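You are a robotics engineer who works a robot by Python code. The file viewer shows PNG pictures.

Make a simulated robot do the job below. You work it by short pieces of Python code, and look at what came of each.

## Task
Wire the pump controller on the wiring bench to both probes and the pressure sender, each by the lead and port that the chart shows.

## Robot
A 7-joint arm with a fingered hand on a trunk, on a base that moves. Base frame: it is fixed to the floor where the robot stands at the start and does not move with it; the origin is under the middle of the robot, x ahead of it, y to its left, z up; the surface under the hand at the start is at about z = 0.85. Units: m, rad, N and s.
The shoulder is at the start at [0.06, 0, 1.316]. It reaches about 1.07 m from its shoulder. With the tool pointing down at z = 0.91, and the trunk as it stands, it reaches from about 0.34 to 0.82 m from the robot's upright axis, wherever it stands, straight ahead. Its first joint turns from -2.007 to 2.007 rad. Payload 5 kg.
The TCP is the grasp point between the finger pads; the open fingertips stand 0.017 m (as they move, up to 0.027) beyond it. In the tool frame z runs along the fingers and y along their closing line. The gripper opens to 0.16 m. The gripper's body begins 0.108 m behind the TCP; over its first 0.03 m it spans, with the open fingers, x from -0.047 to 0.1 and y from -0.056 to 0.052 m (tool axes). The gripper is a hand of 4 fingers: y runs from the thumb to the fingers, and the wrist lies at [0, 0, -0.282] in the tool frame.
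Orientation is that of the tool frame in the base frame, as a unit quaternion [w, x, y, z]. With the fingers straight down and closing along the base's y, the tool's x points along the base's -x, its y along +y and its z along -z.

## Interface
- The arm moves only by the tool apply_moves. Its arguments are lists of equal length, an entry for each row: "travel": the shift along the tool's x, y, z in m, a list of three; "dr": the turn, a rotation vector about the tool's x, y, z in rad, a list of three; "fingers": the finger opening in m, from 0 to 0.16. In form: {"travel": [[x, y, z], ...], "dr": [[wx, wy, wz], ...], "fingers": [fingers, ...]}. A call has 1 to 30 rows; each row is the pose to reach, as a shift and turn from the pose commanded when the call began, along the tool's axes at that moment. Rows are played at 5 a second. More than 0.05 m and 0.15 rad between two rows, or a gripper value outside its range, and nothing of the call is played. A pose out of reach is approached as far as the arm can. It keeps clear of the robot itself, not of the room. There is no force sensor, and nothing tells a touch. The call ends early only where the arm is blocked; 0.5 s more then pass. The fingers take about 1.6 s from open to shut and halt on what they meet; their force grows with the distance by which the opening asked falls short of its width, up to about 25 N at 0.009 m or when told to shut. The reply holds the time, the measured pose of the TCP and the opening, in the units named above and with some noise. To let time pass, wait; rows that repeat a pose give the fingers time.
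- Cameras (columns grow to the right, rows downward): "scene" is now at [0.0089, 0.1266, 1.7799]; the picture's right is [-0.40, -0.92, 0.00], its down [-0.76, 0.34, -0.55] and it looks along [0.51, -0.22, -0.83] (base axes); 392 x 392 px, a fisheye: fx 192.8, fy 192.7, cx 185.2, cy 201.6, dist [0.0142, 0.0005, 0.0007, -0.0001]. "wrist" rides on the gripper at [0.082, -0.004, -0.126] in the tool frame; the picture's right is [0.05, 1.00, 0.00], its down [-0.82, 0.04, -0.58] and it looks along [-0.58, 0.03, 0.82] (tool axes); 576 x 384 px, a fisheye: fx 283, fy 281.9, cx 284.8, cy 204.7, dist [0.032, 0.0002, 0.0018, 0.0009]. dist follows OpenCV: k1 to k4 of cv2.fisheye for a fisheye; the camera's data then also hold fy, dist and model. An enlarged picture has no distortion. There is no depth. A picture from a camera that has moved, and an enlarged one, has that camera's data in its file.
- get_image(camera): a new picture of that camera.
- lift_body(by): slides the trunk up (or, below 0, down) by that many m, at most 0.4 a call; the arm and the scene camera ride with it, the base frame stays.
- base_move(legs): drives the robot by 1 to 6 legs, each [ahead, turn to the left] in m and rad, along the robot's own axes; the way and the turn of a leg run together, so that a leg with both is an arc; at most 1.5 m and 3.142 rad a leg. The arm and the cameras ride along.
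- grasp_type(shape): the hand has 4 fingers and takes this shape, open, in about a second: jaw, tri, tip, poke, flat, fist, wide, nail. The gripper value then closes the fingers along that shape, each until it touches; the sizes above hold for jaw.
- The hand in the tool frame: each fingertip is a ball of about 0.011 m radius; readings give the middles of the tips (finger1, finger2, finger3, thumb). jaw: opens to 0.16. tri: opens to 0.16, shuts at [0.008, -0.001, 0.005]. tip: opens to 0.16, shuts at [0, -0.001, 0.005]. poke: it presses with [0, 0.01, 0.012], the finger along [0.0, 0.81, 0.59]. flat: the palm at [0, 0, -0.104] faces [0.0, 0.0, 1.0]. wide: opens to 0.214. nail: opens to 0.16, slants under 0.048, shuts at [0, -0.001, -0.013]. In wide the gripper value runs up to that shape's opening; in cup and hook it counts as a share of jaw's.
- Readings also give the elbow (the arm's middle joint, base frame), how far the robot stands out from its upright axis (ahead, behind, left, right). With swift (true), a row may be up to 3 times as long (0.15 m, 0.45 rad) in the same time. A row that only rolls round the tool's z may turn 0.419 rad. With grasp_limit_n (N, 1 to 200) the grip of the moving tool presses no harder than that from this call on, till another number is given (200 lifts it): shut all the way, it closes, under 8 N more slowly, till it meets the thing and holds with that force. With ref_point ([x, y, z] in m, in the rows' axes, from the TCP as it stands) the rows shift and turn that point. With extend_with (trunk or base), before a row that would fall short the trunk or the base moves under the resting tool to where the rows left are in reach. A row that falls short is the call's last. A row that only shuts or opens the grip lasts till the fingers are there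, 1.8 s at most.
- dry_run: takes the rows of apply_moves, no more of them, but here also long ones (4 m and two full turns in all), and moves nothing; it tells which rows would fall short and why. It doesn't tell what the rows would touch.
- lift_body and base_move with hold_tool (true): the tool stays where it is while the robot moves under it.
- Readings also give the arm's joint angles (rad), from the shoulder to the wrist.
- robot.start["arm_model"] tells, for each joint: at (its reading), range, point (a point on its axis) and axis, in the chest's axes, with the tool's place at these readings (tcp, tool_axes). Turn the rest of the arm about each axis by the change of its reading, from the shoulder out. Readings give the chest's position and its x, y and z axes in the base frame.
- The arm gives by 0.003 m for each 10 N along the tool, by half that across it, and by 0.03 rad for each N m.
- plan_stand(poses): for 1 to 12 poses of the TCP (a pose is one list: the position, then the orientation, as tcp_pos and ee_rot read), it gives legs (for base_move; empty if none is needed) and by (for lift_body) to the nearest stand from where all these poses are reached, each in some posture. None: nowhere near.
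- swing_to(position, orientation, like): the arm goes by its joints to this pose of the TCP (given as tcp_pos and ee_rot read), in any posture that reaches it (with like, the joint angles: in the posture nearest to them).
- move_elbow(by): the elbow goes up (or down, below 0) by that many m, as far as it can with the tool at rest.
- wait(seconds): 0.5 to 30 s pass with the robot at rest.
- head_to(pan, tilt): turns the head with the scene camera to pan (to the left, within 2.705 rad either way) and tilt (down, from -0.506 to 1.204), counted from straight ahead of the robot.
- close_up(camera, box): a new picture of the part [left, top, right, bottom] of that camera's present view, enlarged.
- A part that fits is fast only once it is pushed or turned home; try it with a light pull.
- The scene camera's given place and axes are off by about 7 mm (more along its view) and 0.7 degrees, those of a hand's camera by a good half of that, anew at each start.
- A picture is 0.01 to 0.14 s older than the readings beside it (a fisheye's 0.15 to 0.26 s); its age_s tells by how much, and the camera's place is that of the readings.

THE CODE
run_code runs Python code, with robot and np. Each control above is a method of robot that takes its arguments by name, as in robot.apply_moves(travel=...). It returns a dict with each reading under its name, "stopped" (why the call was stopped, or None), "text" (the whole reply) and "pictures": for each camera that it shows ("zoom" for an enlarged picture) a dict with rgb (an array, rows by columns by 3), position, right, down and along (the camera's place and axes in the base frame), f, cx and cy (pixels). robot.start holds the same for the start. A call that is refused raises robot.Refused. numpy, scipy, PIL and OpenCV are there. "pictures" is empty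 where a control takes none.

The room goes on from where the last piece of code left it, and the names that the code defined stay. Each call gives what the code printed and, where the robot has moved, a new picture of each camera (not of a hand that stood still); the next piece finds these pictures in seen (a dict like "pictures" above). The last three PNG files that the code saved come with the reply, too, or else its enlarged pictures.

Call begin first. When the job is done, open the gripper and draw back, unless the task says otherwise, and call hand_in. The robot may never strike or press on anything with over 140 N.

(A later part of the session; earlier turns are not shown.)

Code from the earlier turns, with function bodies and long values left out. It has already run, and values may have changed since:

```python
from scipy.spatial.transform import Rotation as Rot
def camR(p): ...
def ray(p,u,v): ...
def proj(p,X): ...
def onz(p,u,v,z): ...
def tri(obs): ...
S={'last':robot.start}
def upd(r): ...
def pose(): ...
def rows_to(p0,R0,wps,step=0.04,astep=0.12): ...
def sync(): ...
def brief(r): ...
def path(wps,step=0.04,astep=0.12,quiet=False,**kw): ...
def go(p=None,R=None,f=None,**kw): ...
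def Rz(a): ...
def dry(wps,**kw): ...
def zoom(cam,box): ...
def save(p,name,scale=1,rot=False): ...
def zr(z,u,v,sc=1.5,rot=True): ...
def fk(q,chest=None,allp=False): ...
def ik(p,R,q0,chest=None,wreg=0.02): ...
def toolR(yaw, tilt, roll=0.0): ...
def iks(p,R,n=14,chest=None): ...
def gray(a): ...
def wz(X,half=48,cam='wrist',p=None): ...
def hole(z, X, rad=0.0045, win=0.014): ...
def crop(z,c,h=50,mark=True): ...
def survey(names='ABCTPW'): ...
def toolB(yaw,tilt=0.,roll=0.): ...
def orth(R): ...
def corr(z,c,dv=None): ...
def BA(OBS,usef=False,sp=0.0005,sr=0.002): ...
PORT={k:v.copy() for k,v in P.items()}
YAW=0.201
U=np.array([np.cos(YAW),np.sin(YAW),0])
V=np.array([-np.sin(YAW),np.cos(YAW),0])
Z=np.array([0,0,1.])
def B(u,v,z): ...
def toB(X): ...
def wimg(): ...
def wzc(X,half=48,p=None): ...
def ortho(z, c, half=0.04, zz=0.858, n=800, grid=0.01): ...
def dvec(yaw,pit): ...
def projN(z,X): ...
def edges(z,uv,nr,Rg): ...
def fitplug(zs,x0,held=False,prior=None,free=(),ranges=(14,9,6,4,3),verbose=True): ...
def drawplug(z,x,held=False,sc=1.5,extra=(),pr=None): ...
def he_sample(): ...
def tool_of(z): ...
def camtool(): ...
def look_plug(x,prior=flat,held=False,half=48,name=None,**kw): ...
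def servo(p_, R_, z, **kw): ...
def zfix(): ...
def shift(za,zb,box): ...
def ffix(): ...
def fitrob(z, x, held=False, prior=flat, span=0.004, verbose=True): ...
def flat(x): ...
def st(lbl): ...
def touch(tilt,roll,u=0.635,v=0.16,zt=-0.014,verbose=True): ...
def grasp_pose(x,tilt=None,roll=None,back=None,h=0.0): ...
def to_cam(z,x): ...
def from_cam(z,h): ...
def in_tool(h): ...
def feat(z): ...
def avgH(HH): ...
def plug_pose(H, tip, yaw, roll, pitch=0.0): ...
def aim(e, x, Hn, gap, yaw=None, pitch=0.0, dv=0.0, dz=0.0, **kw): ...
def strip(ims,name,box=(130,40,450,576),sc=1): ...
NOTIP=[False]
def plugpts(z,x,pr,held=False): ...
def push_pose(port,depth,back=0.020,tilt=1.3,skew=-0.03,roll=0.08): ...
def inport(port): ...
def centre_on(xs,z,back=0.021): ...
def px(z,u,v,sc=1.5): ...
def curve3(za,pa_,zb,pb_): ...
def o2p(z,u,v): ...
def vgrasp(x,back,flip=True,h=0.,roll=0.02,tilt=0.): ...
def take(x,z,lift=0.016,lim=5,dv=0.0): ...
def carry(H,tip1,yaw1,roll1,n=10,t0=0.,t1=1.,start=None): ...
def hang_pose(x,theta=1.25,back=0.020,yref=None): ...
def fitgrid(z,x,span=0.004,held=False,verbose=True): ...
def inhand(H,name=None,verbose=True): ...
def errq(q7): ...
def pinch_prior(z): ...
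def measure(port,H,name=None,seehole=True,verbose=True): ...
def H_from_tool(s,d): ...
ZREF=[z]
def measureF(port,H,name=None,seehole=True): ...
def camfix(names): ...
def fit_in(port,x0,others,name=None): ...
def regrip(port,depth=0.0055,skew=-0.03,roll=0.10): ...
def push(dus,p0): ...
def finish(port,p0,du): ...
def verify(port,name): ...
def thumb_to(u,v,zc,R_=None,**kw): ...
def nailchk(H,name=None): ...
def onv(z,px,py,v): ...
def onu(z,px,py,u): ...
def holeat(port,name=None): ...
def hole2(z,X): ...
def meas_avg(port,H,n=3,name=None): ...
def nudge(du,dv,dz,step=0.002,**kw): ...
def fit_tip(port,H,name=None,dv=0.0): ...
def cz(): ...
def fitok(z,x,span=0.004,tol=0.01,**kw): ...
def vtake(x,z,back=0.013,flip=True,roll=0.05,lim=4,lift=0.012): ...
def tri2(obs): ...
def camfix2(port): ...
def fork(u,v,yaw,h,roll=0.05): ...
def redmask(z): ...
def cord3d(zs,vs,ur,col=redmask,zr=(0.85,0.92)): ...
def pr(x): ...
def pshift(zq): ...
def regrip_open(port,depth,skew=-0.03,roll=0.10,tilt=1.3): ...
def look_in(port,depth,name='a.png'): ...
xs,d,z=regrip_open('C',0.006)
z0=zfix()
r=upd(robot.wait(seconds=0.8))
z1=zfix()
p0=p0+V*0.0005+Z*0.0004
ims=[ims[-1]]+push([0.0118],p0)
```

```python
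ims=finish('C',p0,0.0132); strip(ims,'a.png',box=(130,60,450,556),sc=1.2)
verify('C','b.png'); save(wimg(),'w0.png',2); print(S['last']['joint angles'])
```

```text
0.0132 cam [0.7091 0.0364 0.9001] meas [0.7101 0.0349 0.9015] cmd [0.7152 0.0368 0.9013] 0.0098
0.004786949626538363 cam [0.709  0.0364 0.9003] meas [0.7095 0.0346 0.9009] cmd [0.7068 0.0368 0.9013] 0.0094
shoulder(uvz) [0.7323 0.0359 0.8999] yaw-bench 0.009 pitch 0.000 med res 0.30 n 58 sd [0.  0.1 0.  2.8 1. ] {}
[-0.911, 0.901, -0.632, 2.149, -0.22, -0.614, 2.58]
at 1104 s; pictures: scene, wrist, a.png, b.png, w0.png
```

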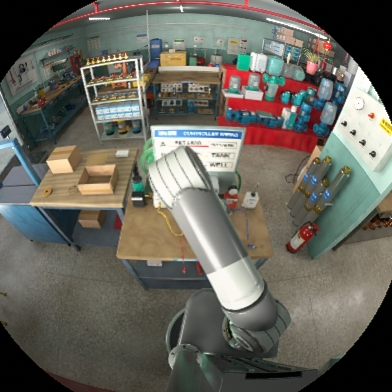

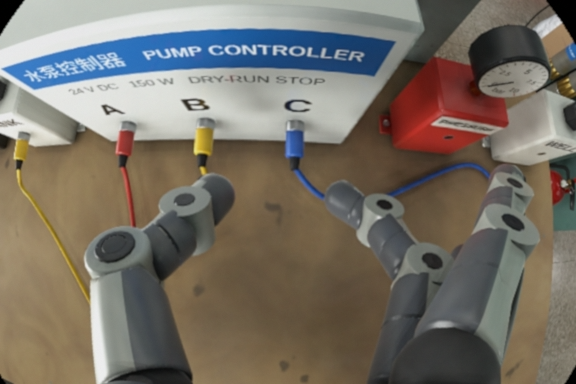

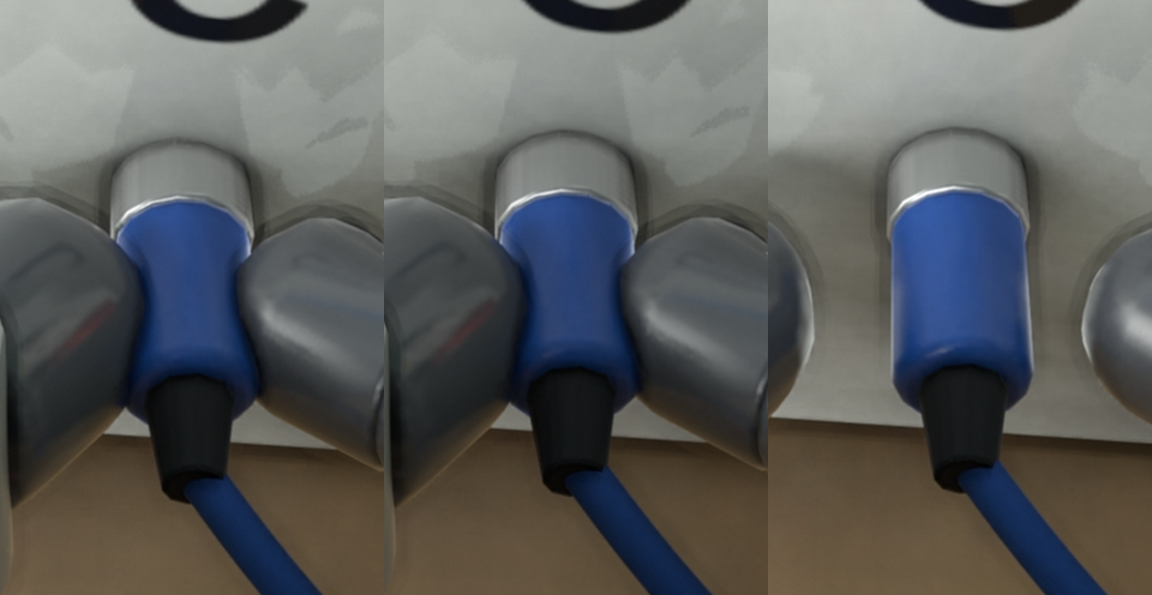

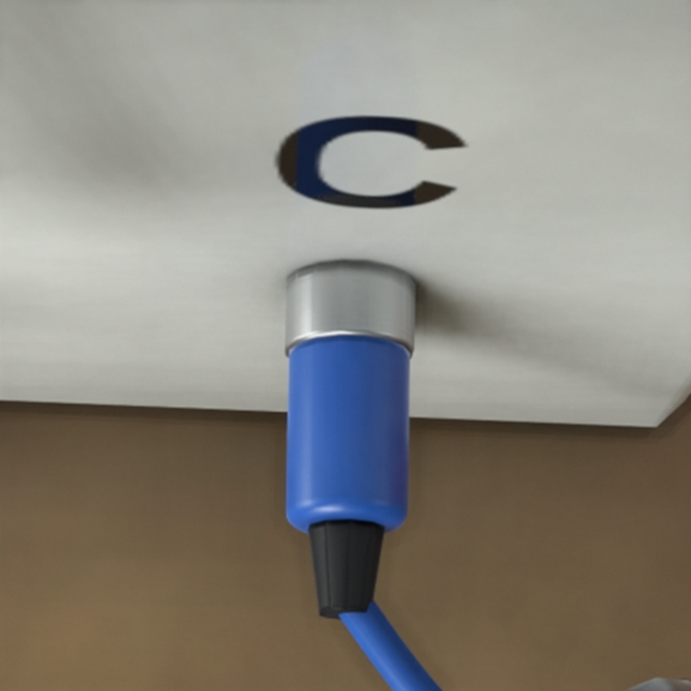

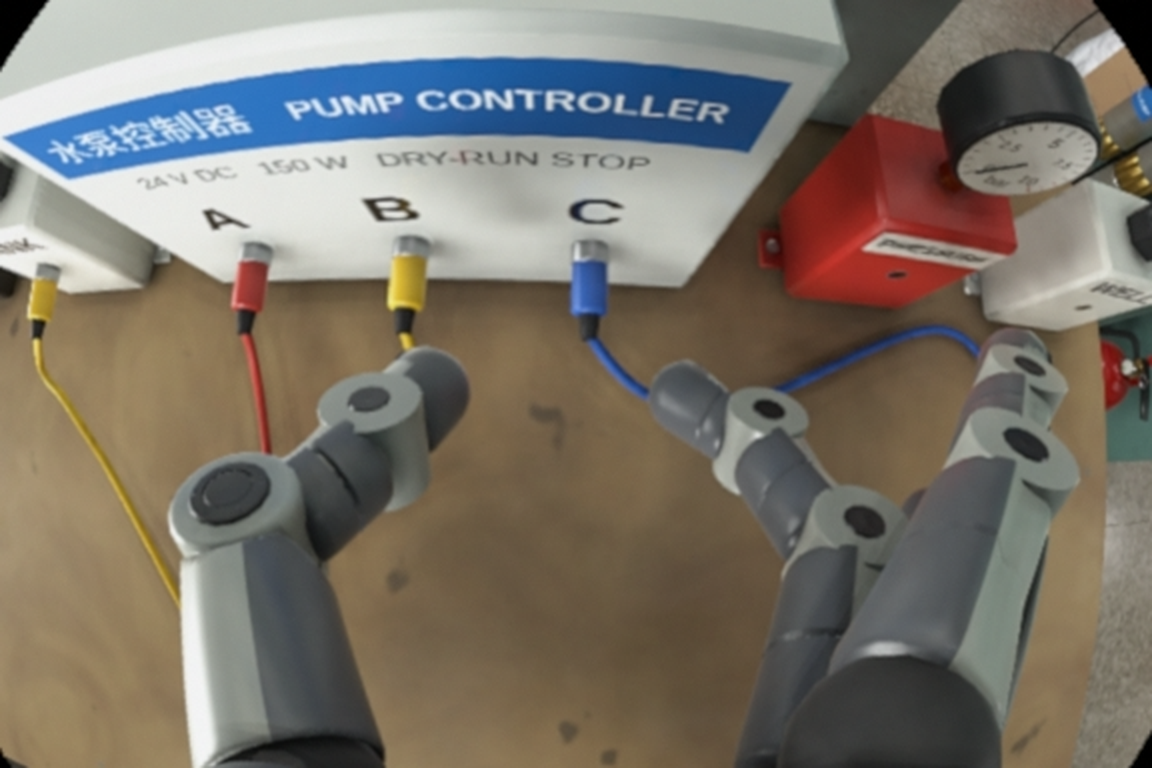

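```python
R1=toolR(YAW,0.3,0.0); P1=B(0.36,0.19,0.95)
wp=[(B(0.60,0.08,0.99),toolR(YAW,0.5,0.0)),(B(0.46,0.17,0.98),R1),(P1,R1)]
spin=[(P1,R1@Rot.from_rotvec([0,0,-a]).as_matrix()) for a in (0.8,1.6,2.4,np.pi)]
t=dry(wp+spin[:2]); print(t); assert 'every row' in t
path(wp,step=0.035); za=wimg()
path([(p,R,0.06) for p,R in spin[:2]],astep=0.14)
t=dry(spin[2:]); print(t); assert 'every row' in t
path([(p,R,0.06) for p,R in spin[2:]],astep=0.14)
r=upd(robot.wait(seconds=0.6)); print(r['joint angles'],r['width']); zc=wimg()
save(np.vstack([za['rgb'],zc['rgb']]),'w0.png',1.6)
```

```text
every row is in reach
fingertips at the last pose, as now bent (base frame): [[0.419, 0.313, 1.0], [0.35, 0.266, 0.954], [0.433, 0.255, 1.0], [0.281, 0.25, 0.934]]
t 1111.3 pos [0.3141 0.2571 0.9496] err(mm) [-0.7 -0.9 -0.4] rot err [ 0.001 -0.    -0.004] w 0.0485 stopped None
t 1115.0 pos [0.317  0.2576 0.9499] err(mm) [ 2.2 -0.4 -0.1] rot err [-0.002  0.002  0.003] w 0.0585 stopped None
every row is in reach
fingertips at the last pose, as now bent (base frame): [[0.258, 0.373, 0.955], [0.309, 0.297, 0.943], [0.314, 0.384, 0.972], [0.325, 0.217, 0.946]]
t 1118.6 pos [0.3143 0.2578 0.9501] err(mm) [-0.5 -0.2  0.1] rot err [-0.002  0.003 -0.001] w 0.0585 stopped None
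[-1.751, 0.705, -0.82, 2.545, -1.038, -0.333, 0.559] 0.0585
at 1120 s; pictures: scene, wrist, w0.png
```

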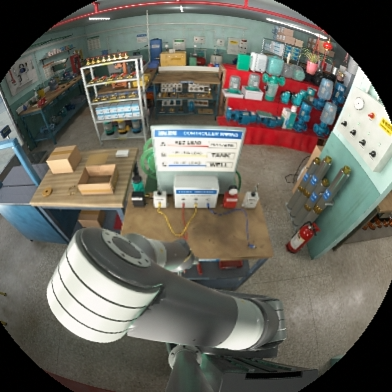

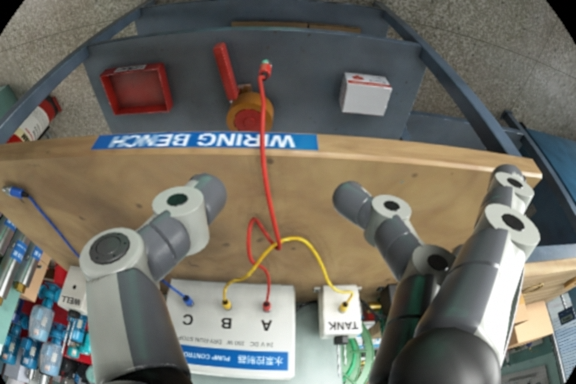

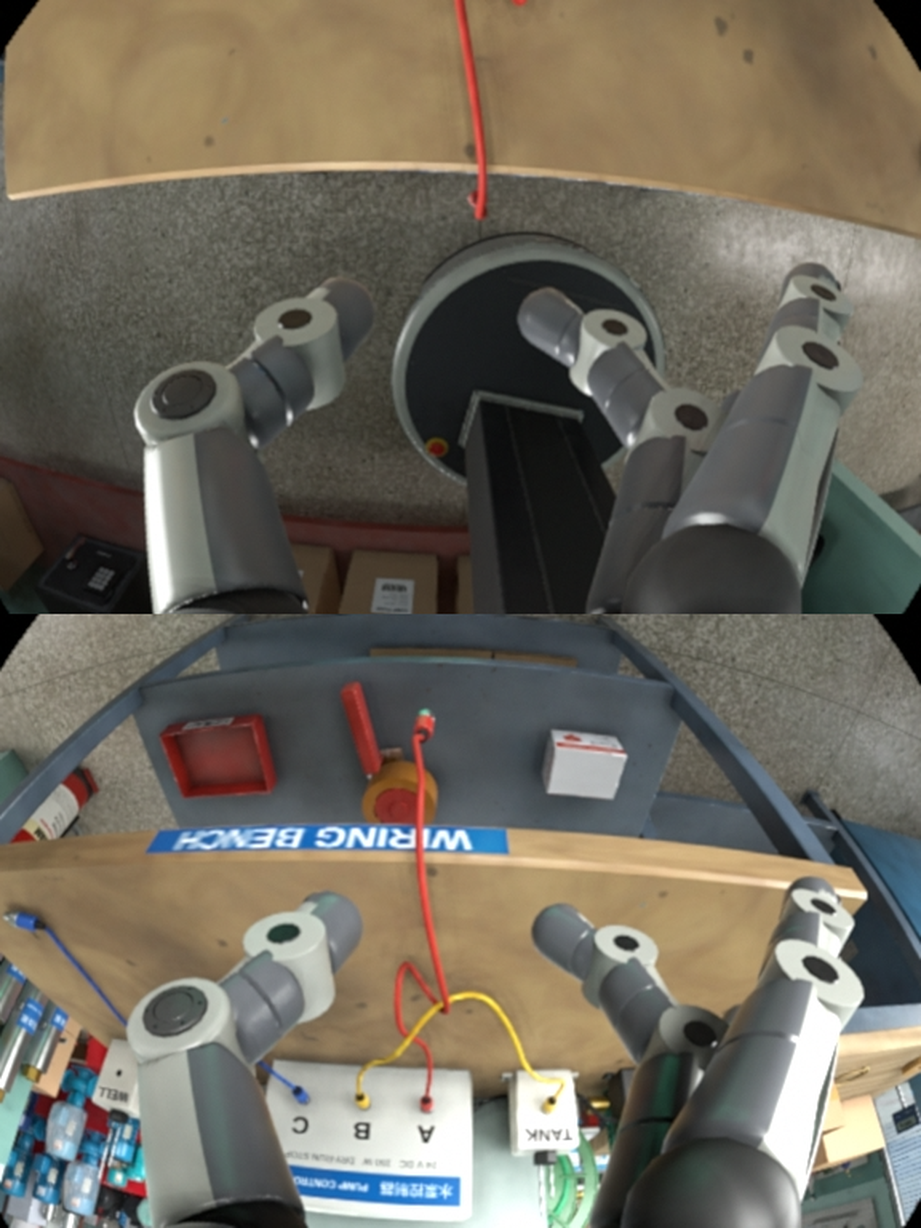

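```python
Xr,res=tri([(za,475/1.6,201/1.6),(zc,425/1.6,(728-614.4)/1.6)]); print(toB(Xr),res)
xh=np.r_[Xr-Z*0.025,YAW,-np.pi/2+0.01]
YR=B(-np.sin(0.25),np.cos(0.25),0)
p_,R_,n_=hang_pose(xh,1.27,0.020,YR); print(toB(p_),toB(n_))
wp=[(np.r_[(p_+n_*0.055)[:2],0.88],R_),(p_+n_*0.05+Z*0.02,R_)]
t=dry(wp+[(p_,R_)]); print(t); assert 'every row' in t
path([(p,R,0.05) for p,R in wp],step=0.02); r=upd(robot.wait(seconds=0.8)); print(r['joint angles'])
z=feat(wzc(xh[:3]+Z*0.012,half=60)); save(z,'a.png',1.5); save(wimg(),'w0.png',2); print(proj(z,xh[:3])*1.5)
```

```text
[0.392  0.1696 0.723 ] [array([0.7, 0.1]), array([0.8, 0. ])]
[0.3903 0.1693 0.7227] [-0.9689 -0.2474 -0.0097]
would fall short: row 1, 2 (row 1: joint 4 at its end (1 is at the shoulder); short by 0.061 m and 0.192 rad; another posture of the arm reaches the last pose; with extend_with the robot looks for a place from which the rows are in reach)
fingertips at the last pose, as now bent (base frame): [[0.265, 0.341, 0.727], [0.333, 0.28, 0.716], [0.317, 0.366, 0.744], [0.368, 0.206, 0.719]]
Traceback (most recent call last):
  File "code194", line 7, in <module>
    t=dry(wp+[(p_,R_)]); print(t); assert 'every row' in t
                                          ^^^^^^^^^^^^^^^^
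AssertionError
at 1125 s; pictures: scene, wrist
```

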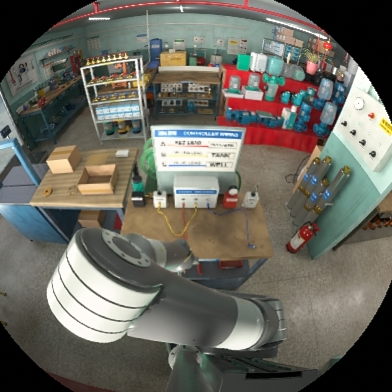

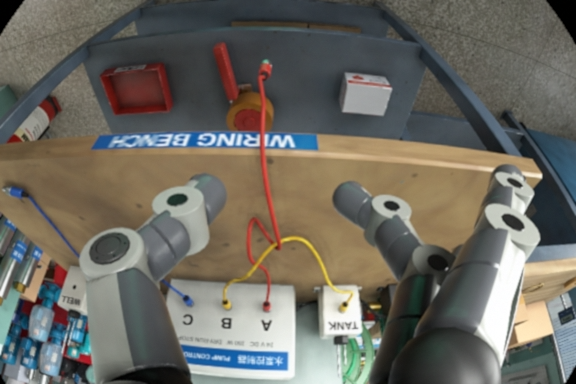

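```python
YR=B(-np.sin(0.12),np.cos(0.12),0); TH_=1.21
p_,R_,n_=hang_pose(xh,TH_,0.020,YR); print(toB(p_),toB(n_))
Rb=toolB(YAW+0.06,0.28)
wp=[(B(0.352,0.21,0.90),Rb),(B(0.347,0.20,0.80),Rb),(p_+n_*0.042+Z*0.015,R_)]
t=dry(wp+[(p_,R_)]); print(t); assert 'every row' in t
path([(p,R,0.05) for p,R in wp],step=0.02); r=upd(robot.wait(seconds=0.8)); print(r['joint angles'])
z=feat(wzc(xh[:3]+Z*0.012,half=60)); save(z,'a.png',1.5); save(wimg(),'w0.png',2); print(proj(z,xh[:3])*1.5)
```

```text
[0.39   0.1694 0.7226] [-0.9928 -0.1197 -0.0099]
every row is in reach
fingertips at the last pose, as now bent (base frame): [[0.278, 0.351, 0.725], [0.338, 0.282, 0.716], [0.331, 0.368, 0.746], [0.363, 0.204, 0.719]]
t 1132.1 pos [0.3089 0.2295 0.737 ] err(mm) [ 0.5 -1.1 -0.2] rot err [-0.004  0.004 -0.001] w 0.049 stopped None
[-1.717, 1.478, -0.532, 2.325, -0.026, -0.864, 0.215]
[440.5947 345.645 ]
at 1136 s; pictures: scene, wrist, a.png, w0.png
```

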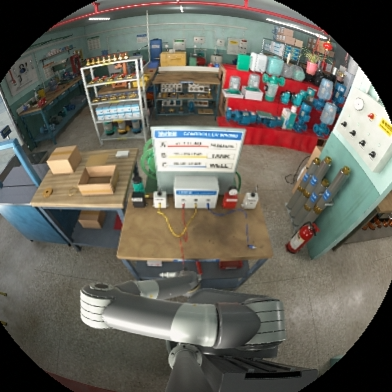

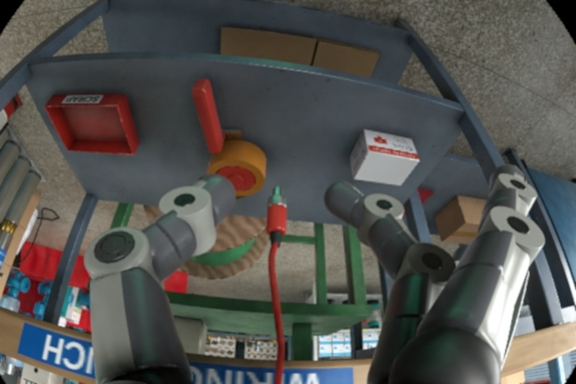

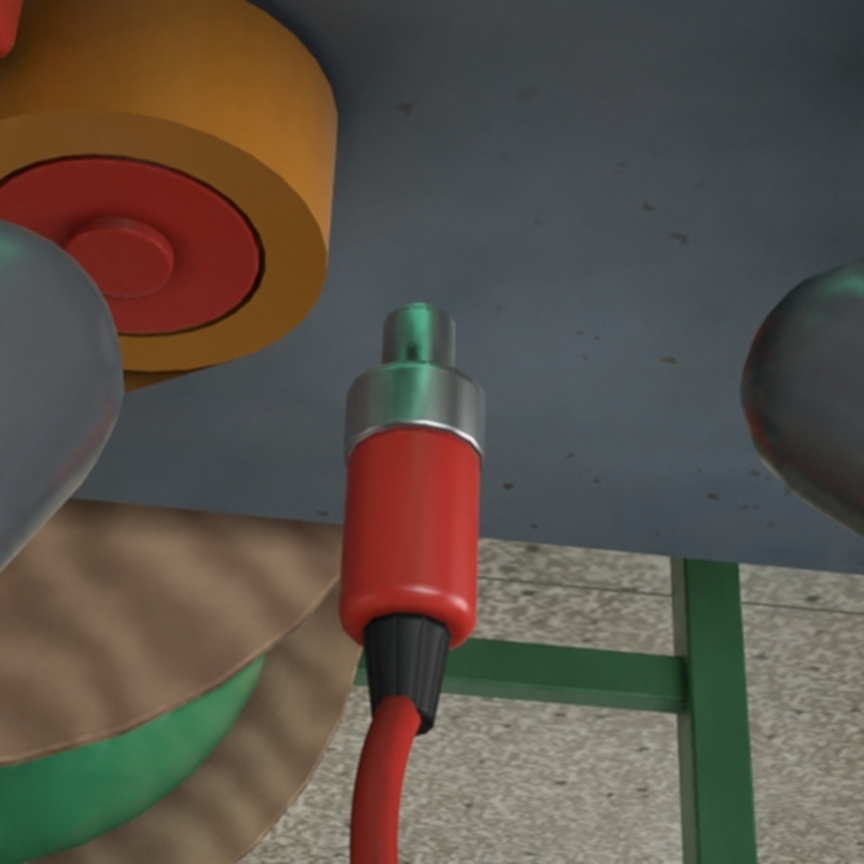

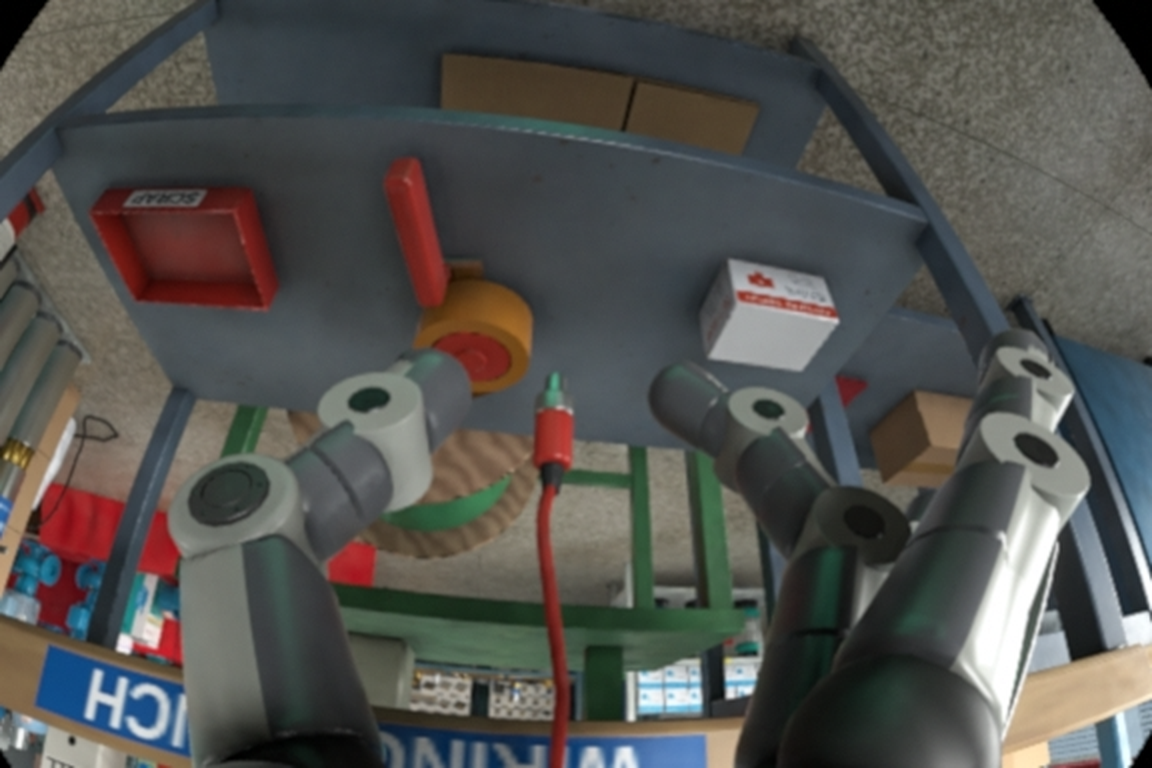

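```python
dist=z['f']*0.01484/(139/1.5); d=ray(z,415/1.5,405/1.5); d=d/(d@z['along'])
xh=np.r_[z['position']+d*dist,YAW,-np.pi/2+0.02]; print(toB(xh[:3]))
xh=fitgrid(z,xh,span=0.003); save(drawplug(z,xh,False),'b.png')
assert np.linalg.norm(toB(xh[:3])-[0.392,0.169,0.70])<0.02
p_,R_,n_=hang_pose(xh,TH_,0.020,YR)
servo(p_+n_*0.016+Z*0.003,R_,z,step=0.006,f=0.036); r=upd(robot.wait(seconds=1.0))
zB=feat(zfix()); x1=fitgrid(zB,xh,span=0.006); save(drawplug(zB,x1,False),'a.png'); save(wimg(),'w0.png',2)
```

```text
[0.3938 0.1673 0.7048]
shoulder(uvz) [0.396  0.1677 0.7024] yaw-bench 0.029 pitch -1.580 med res 0.33 n 77 sd [  0.6   0.2   0.5 252.8   8.1] {}
t 1141.7 pos [0.337  0.2379 0.7282] err(mm) [-0.8 -1.1 -1.7] rot err [-0.005  0.002 -0.003] w 0.0358 stopped None
shoulder(uvz) [0.3954 0.1678 0.7029] yaw-bench -3.095 pitch -1.563 med res 0.48 n 82 sd [  0.4   0.1   0.4 224.6   5.8] {}
at 1146 s; pictures: scene, wrist, b.png, a.png, w0.png
```

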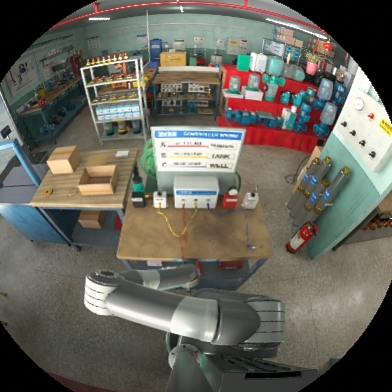

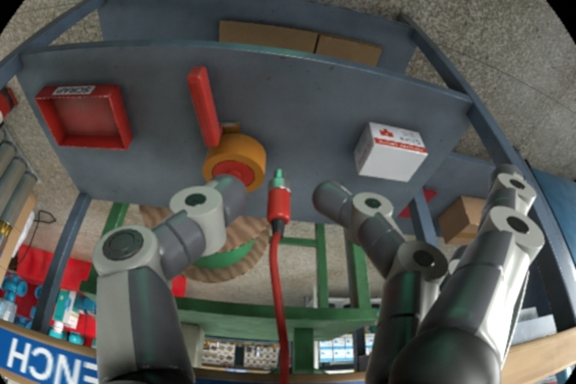

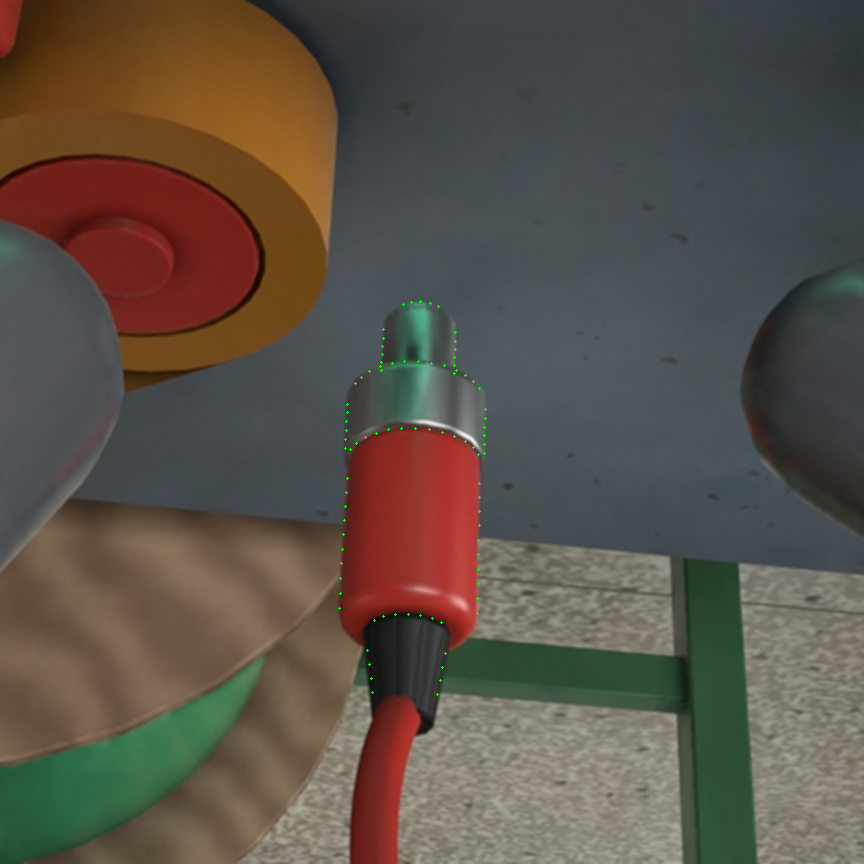

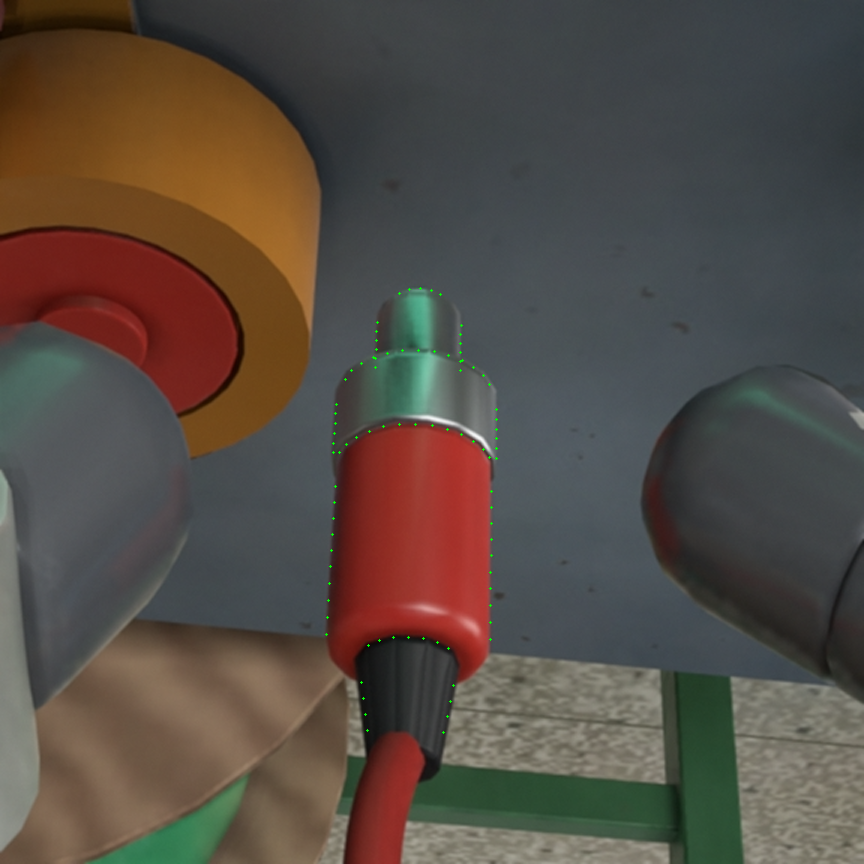

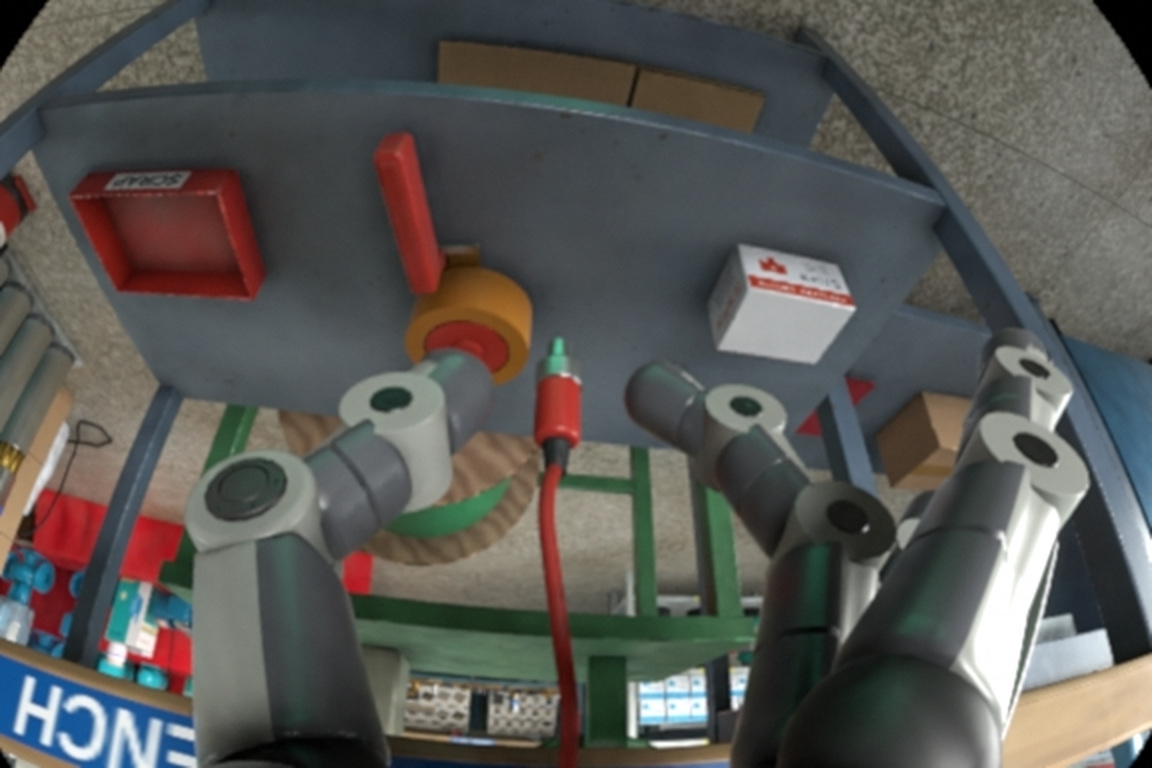

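```python
xh=x1; p_,R_,n_=hang_pose(xh,TH_,0.020,YR)
servo(p_,R_,zB,step=0.004,f=0.026); r=upd(robot.wait(seconds=1.0))
zC=feat(zfix()); x3=fitgrid(zC,xh,span=0.006); d=centre_on(x3,zC,0.020); print('centre by this view',np.round(toB(d)*1000,1))
save(drawplug(zC,x3,False),'a.png'); save(wimg(),'w0.png',2)
```

```text
t 1151.3 pos [0.3528 0.2433 0.7276] err(mm) [ 0.7 -0.3 -0.4] rot err [-0.005  0.004 -0.003] w 0.0249 stopped None
shoulder(uvz) [0.3949 0.1679 0.7015] yaw-bench -2.626 pitch -1.568 med res 0.53 n 83 sd [  0.3   0.1   0.4 904.2   5.6] {}
centre by this view [-0.3 -0.  -0.4]
at 1156 s; pictures: scene, wrist, a.png, w0.png
```

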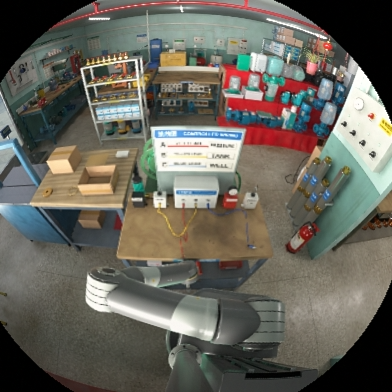

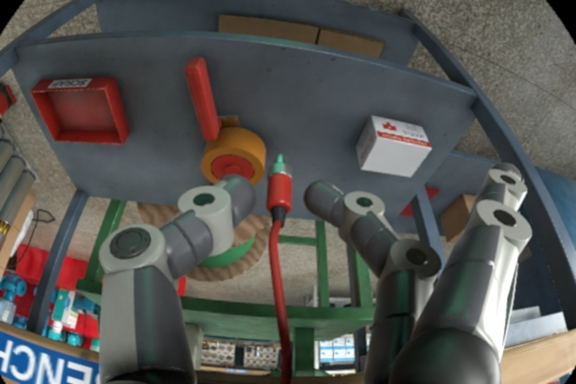

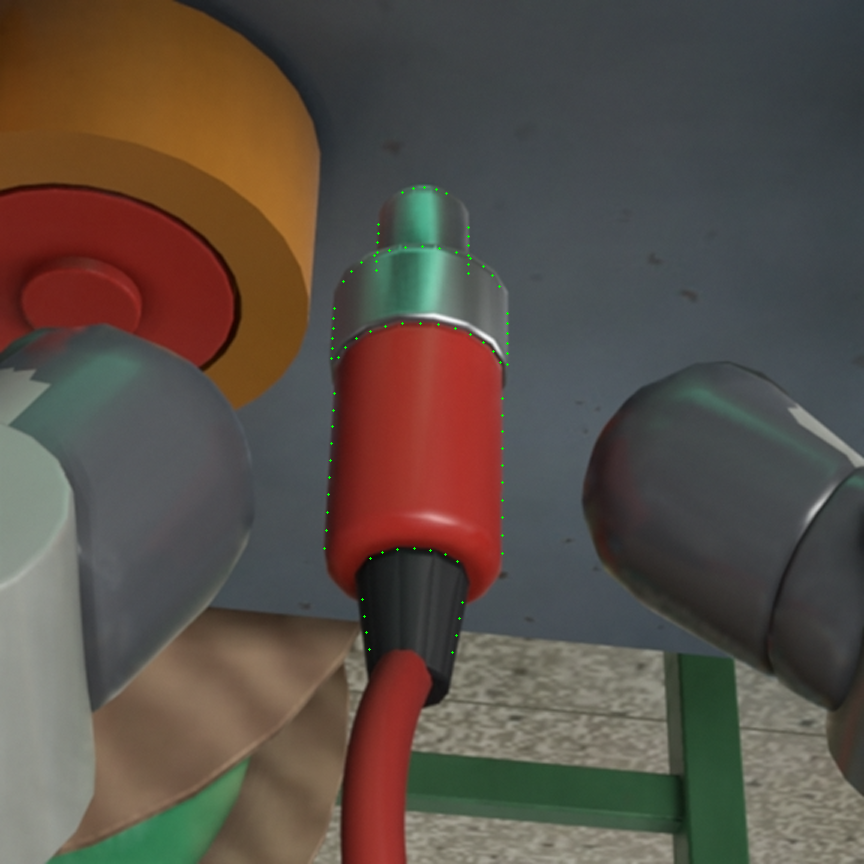

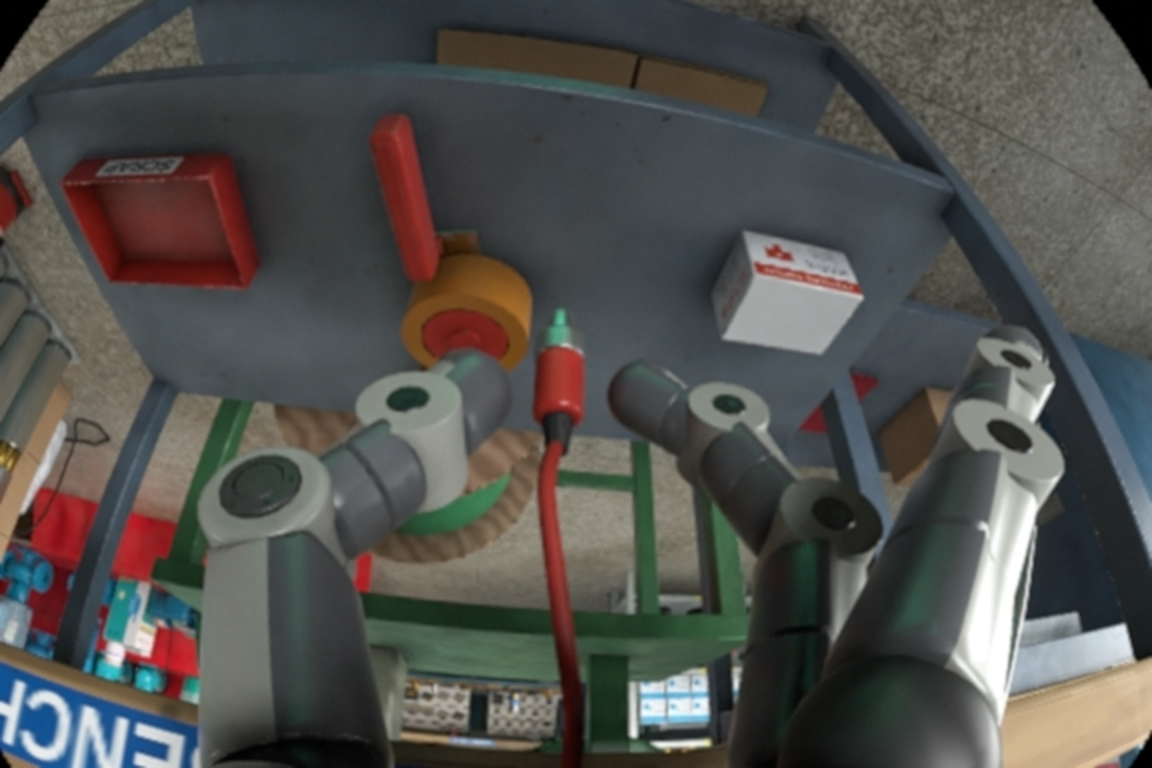

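```python
Hr=to_cam(zC,x3)
r=go(f=0.0,grasp_limit_n=8,quiet=True); r=upd(robot.wait(seconds=0.8)); print(r['width'],r['fingertips'])
Hr,z,x=inhand(Hr,'a.png'); ZREF[0]=z; Hr0=Hr
pc,Rc=S['cmd']
Rb=toolB(YAW-0.1,0.25)
wp=[(pc+B(-0.03,0.02,0.012),Rc),(B(0.335,0.23,0.80),Rb),(B(0.335,0.24,0.88),Rb),(B(0.38,0.21,0.97),toolB(YAW,0.2)),(B(0.47,0.16,1.04),toolB(YAW,0.15))]
t=dry(wp); print(t); assert 'every row' in t
assert r['width']>0.005
path(wp[:3],step=0.015); r=upd(robot.wait(seconds=0.5)); za=wimg(); print(r['width'])
path(wp[3:],step=0.015); r=upd(robot.wait(seconds=0.5)); Hr,z,x=inhand(Hr); zb=wimg(); print(r['joint angles'])
save(np.vstack([za['rgb'],zb['rgb']]),'w0.png',1.6)
```

```text
0.0096 [[0.0293, 0.0978, 0.0028], [-0.0003, 0.0142, 0.0061], [-0.0298, 0.0987, 0.0038], [-0.0001, -0.0185, 0.0042]]
t 1162.0 axis off pinch mm [ 2.7 -0.4 -0.9] back 18.1 d [ 0.319 -0.026  0.947] w 0.0096
every row is in reach
fingertips at the last pose, as now bent (base frame): [[0.381, 0.341, 1.032], [0.427, 0.264, 1.034], [0.439, 0.352, 1.041], [0.433, 0.233, 1.036]]
t 1165.4 pos [0.2805 0.3009 0.8791] err(mm) [ 0.2 -1.2 -0.9] rot err [-0.005  0.001 -0.001] w 0.0095 stopped None
0.0095
t 1169.6 pos [0.4289 0.2499 1.0396] err(mm) [ 0.3 -0.7 -0.4] rot err [-0.003 -0.005  0.004] w 0.0095 stopped None
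t 1170.1 axis off pinch mm [ 1.7 -0.3 -0.7] back 19.4 d [ 0.344 -0.031  0.938] w 0.0095
[-0.286, 0.391, 0.389, 2.251, -0.651, 0.506, -0.801]
at 1170 s; pictures: scene, wrist, a.png, w0.png
```

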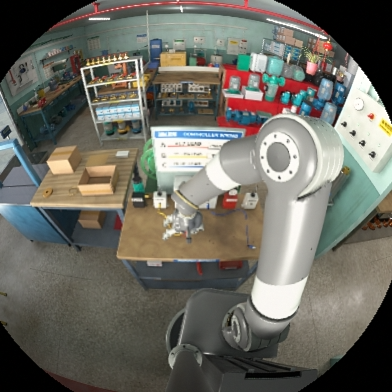

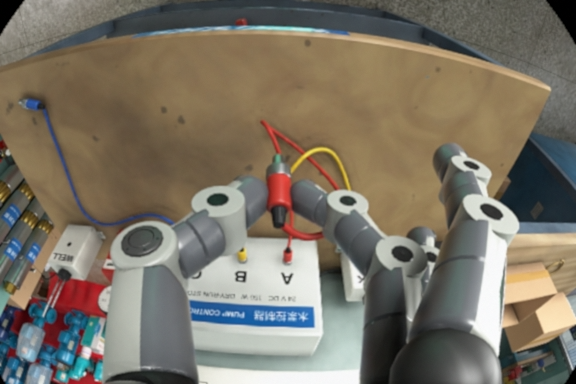

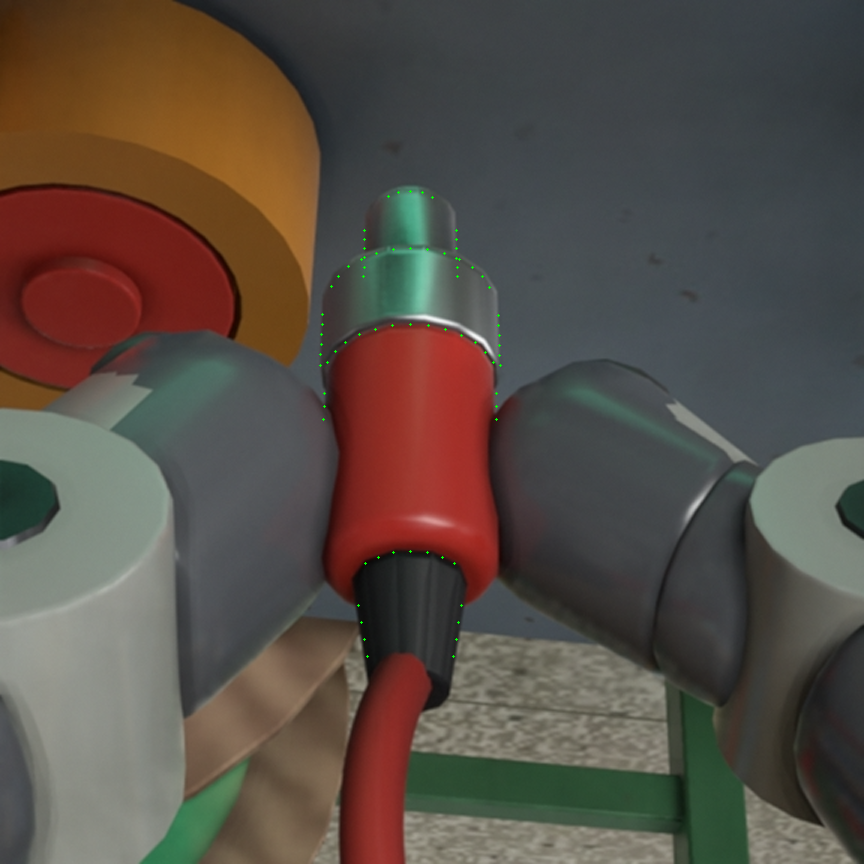

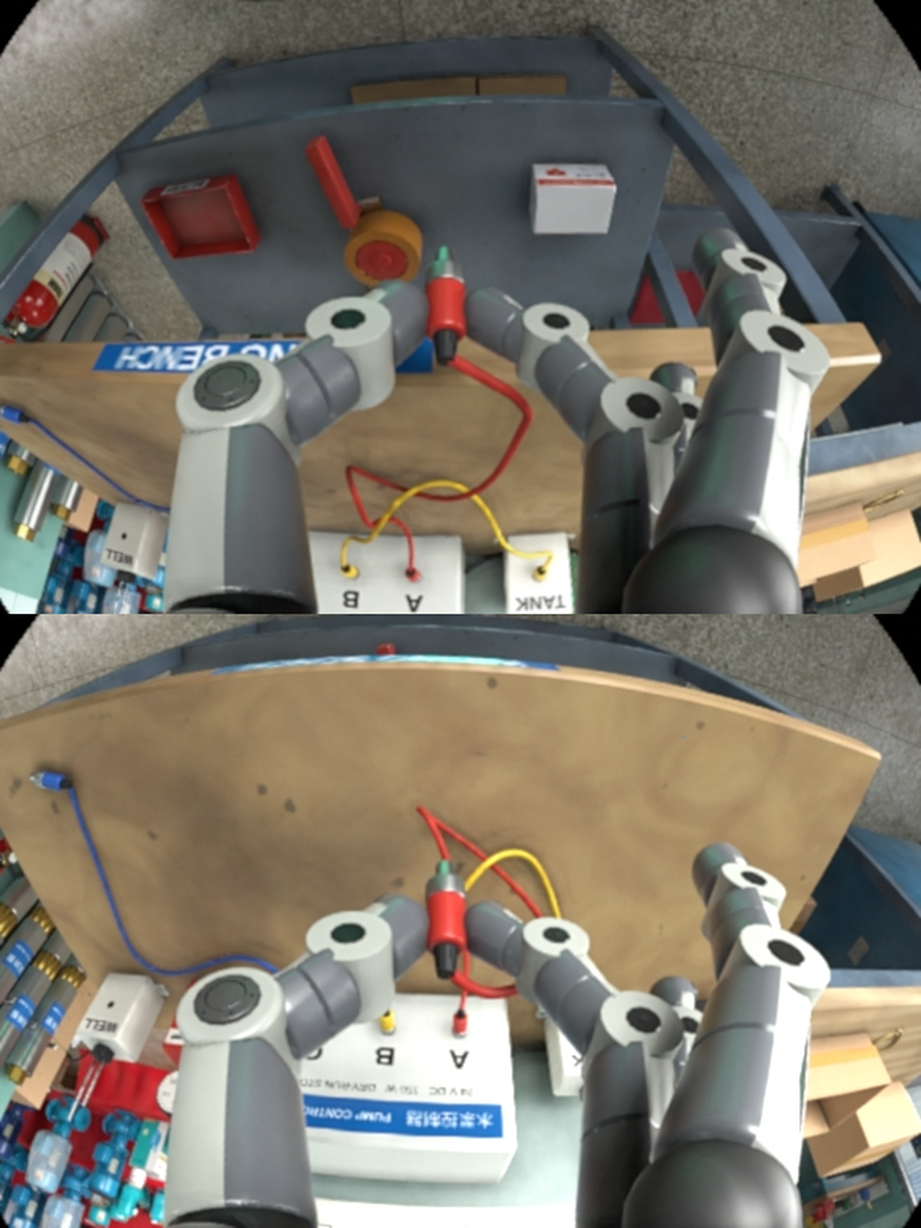

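```python
Rc=toolB(YAW,0.12); pc=B(0.52,0.19,1.10)
spin=[(pc+B(0.05,-0.02,0.0)*(a/np.pi),Rc@Rot.from_rotvec([0,0,a]).as_matrix()) for a in (0.8,1.6,2.4,np.pi)]
t=dry([(pc,Rc)]+spin[:2]); print(t); assert 'every row' in t
path([(pc,Rc)],step=0.015); path(spin[:2],astep=0.12); r=upd(robot.wait(seconds=0.5)); za=wimg()
t=dry(spin[2:]); print(t); assert 'every row' in t
path(spin[2:],astep=0.12); r=upd(robot.wait(seconds=0.5)); Hr,z,x=inhand(Hr); zb=wimg(); print(r['joint angles'])
save(np.vstack([za['rgb'],zb['rgb']]),'w0.png',1.6); save(zoom('scene',[140,170,280,310]),'s.png',2)
```

```text
every row is in reach
fingertips at the last pose, as now bent (base frame): [[0.587, 0.331, 1.107], [0.513, 0.287, 1.095], [0.598, 0.272, 1.107], [0.482, 0.282, 1.093]]
t 1171.6 pos [0.4721 0.2884 1.1004] err(mm) [ 0.5 -1.6  0.4] rot err [-0.004 -0.001 -0.002] w 0.0085 stopped None
t 1174.9 pos [0.4983 0.2856 1.0996] err(mm) [-0.3  0.5 -0.4] rot err [-0.004 -0.001 -0.   ] w 0.0077 stopped None
every row is in reach
fingertips at the last pose, as now bent (base frame): [[0.574, 0.193, 1.099], [0.529, 0.267, 1.093], [0.515, 0.182, 1.092], [0.522, 0.298, 1.096]]
t 1178.4 pos [0.5252 0.2804 1.099 ] err(mm) [ 0.6  0.  -1. ] rot err [-0.003  0.003  0.006] w 0.0077 stopped None
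t 1178.9 axis off pinch mm [ 1.9 -0.1 -0.7] back 19.5 d [ 0.358 -0.068  0.931] w 0.0077
[-0.733, 0.449, -0.202, 1.895, -0.138, 0.808, 1.658]
at 1179 s; pictures: scene, wrist, w0.png, s.png
```

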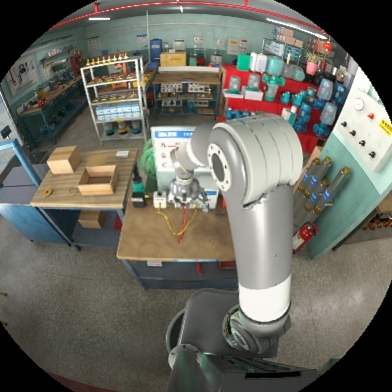

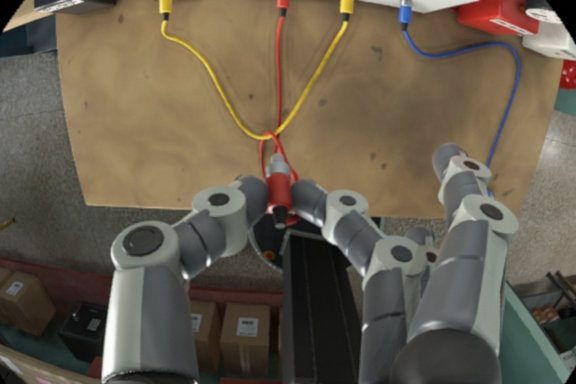

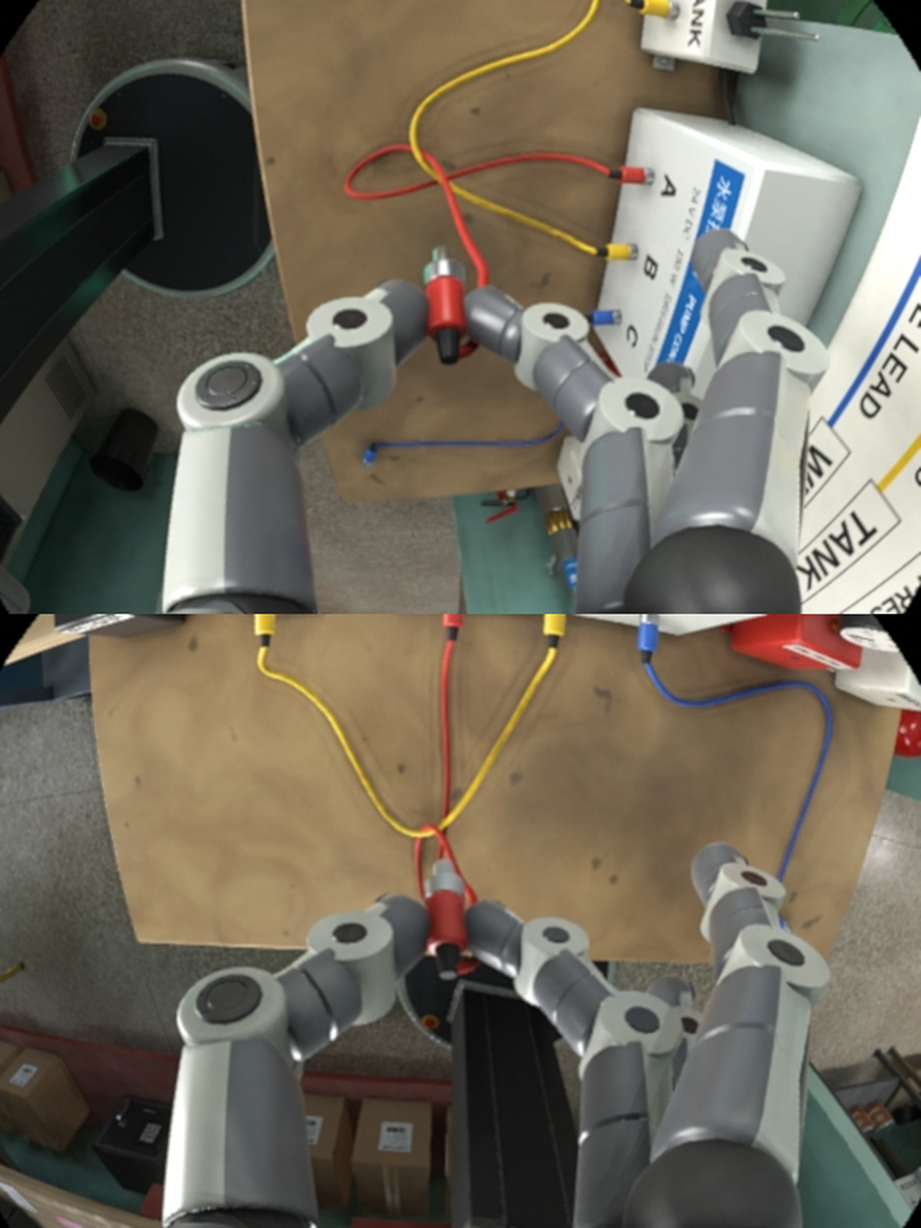

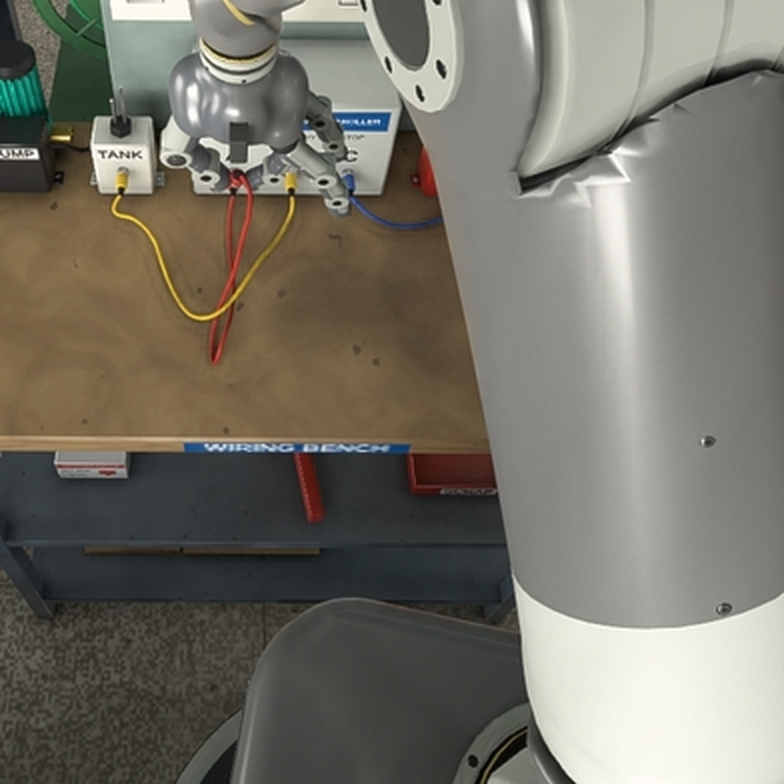

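```python
print(S['last']['fingertips']); Hr,z,x=inhand(Hr); strip([ZREF[0],z],'a.png',box=(100,60,476,556),sc=1.5)
```

```text
[[0.0302, 0.0952, 0.0043], [-0.0003, 0.014, 0.007], [-0.0298, 0.0942, 0.0038], [0.0, -0.0184, 0.0049]]
t 1178.9 axis off pinch mm [ 1.8 -0.1 -0.7] back 19.5 d [ 0.359 -0.068  0.931] w 0.0077
at 1179 s; pictures: a.png
```

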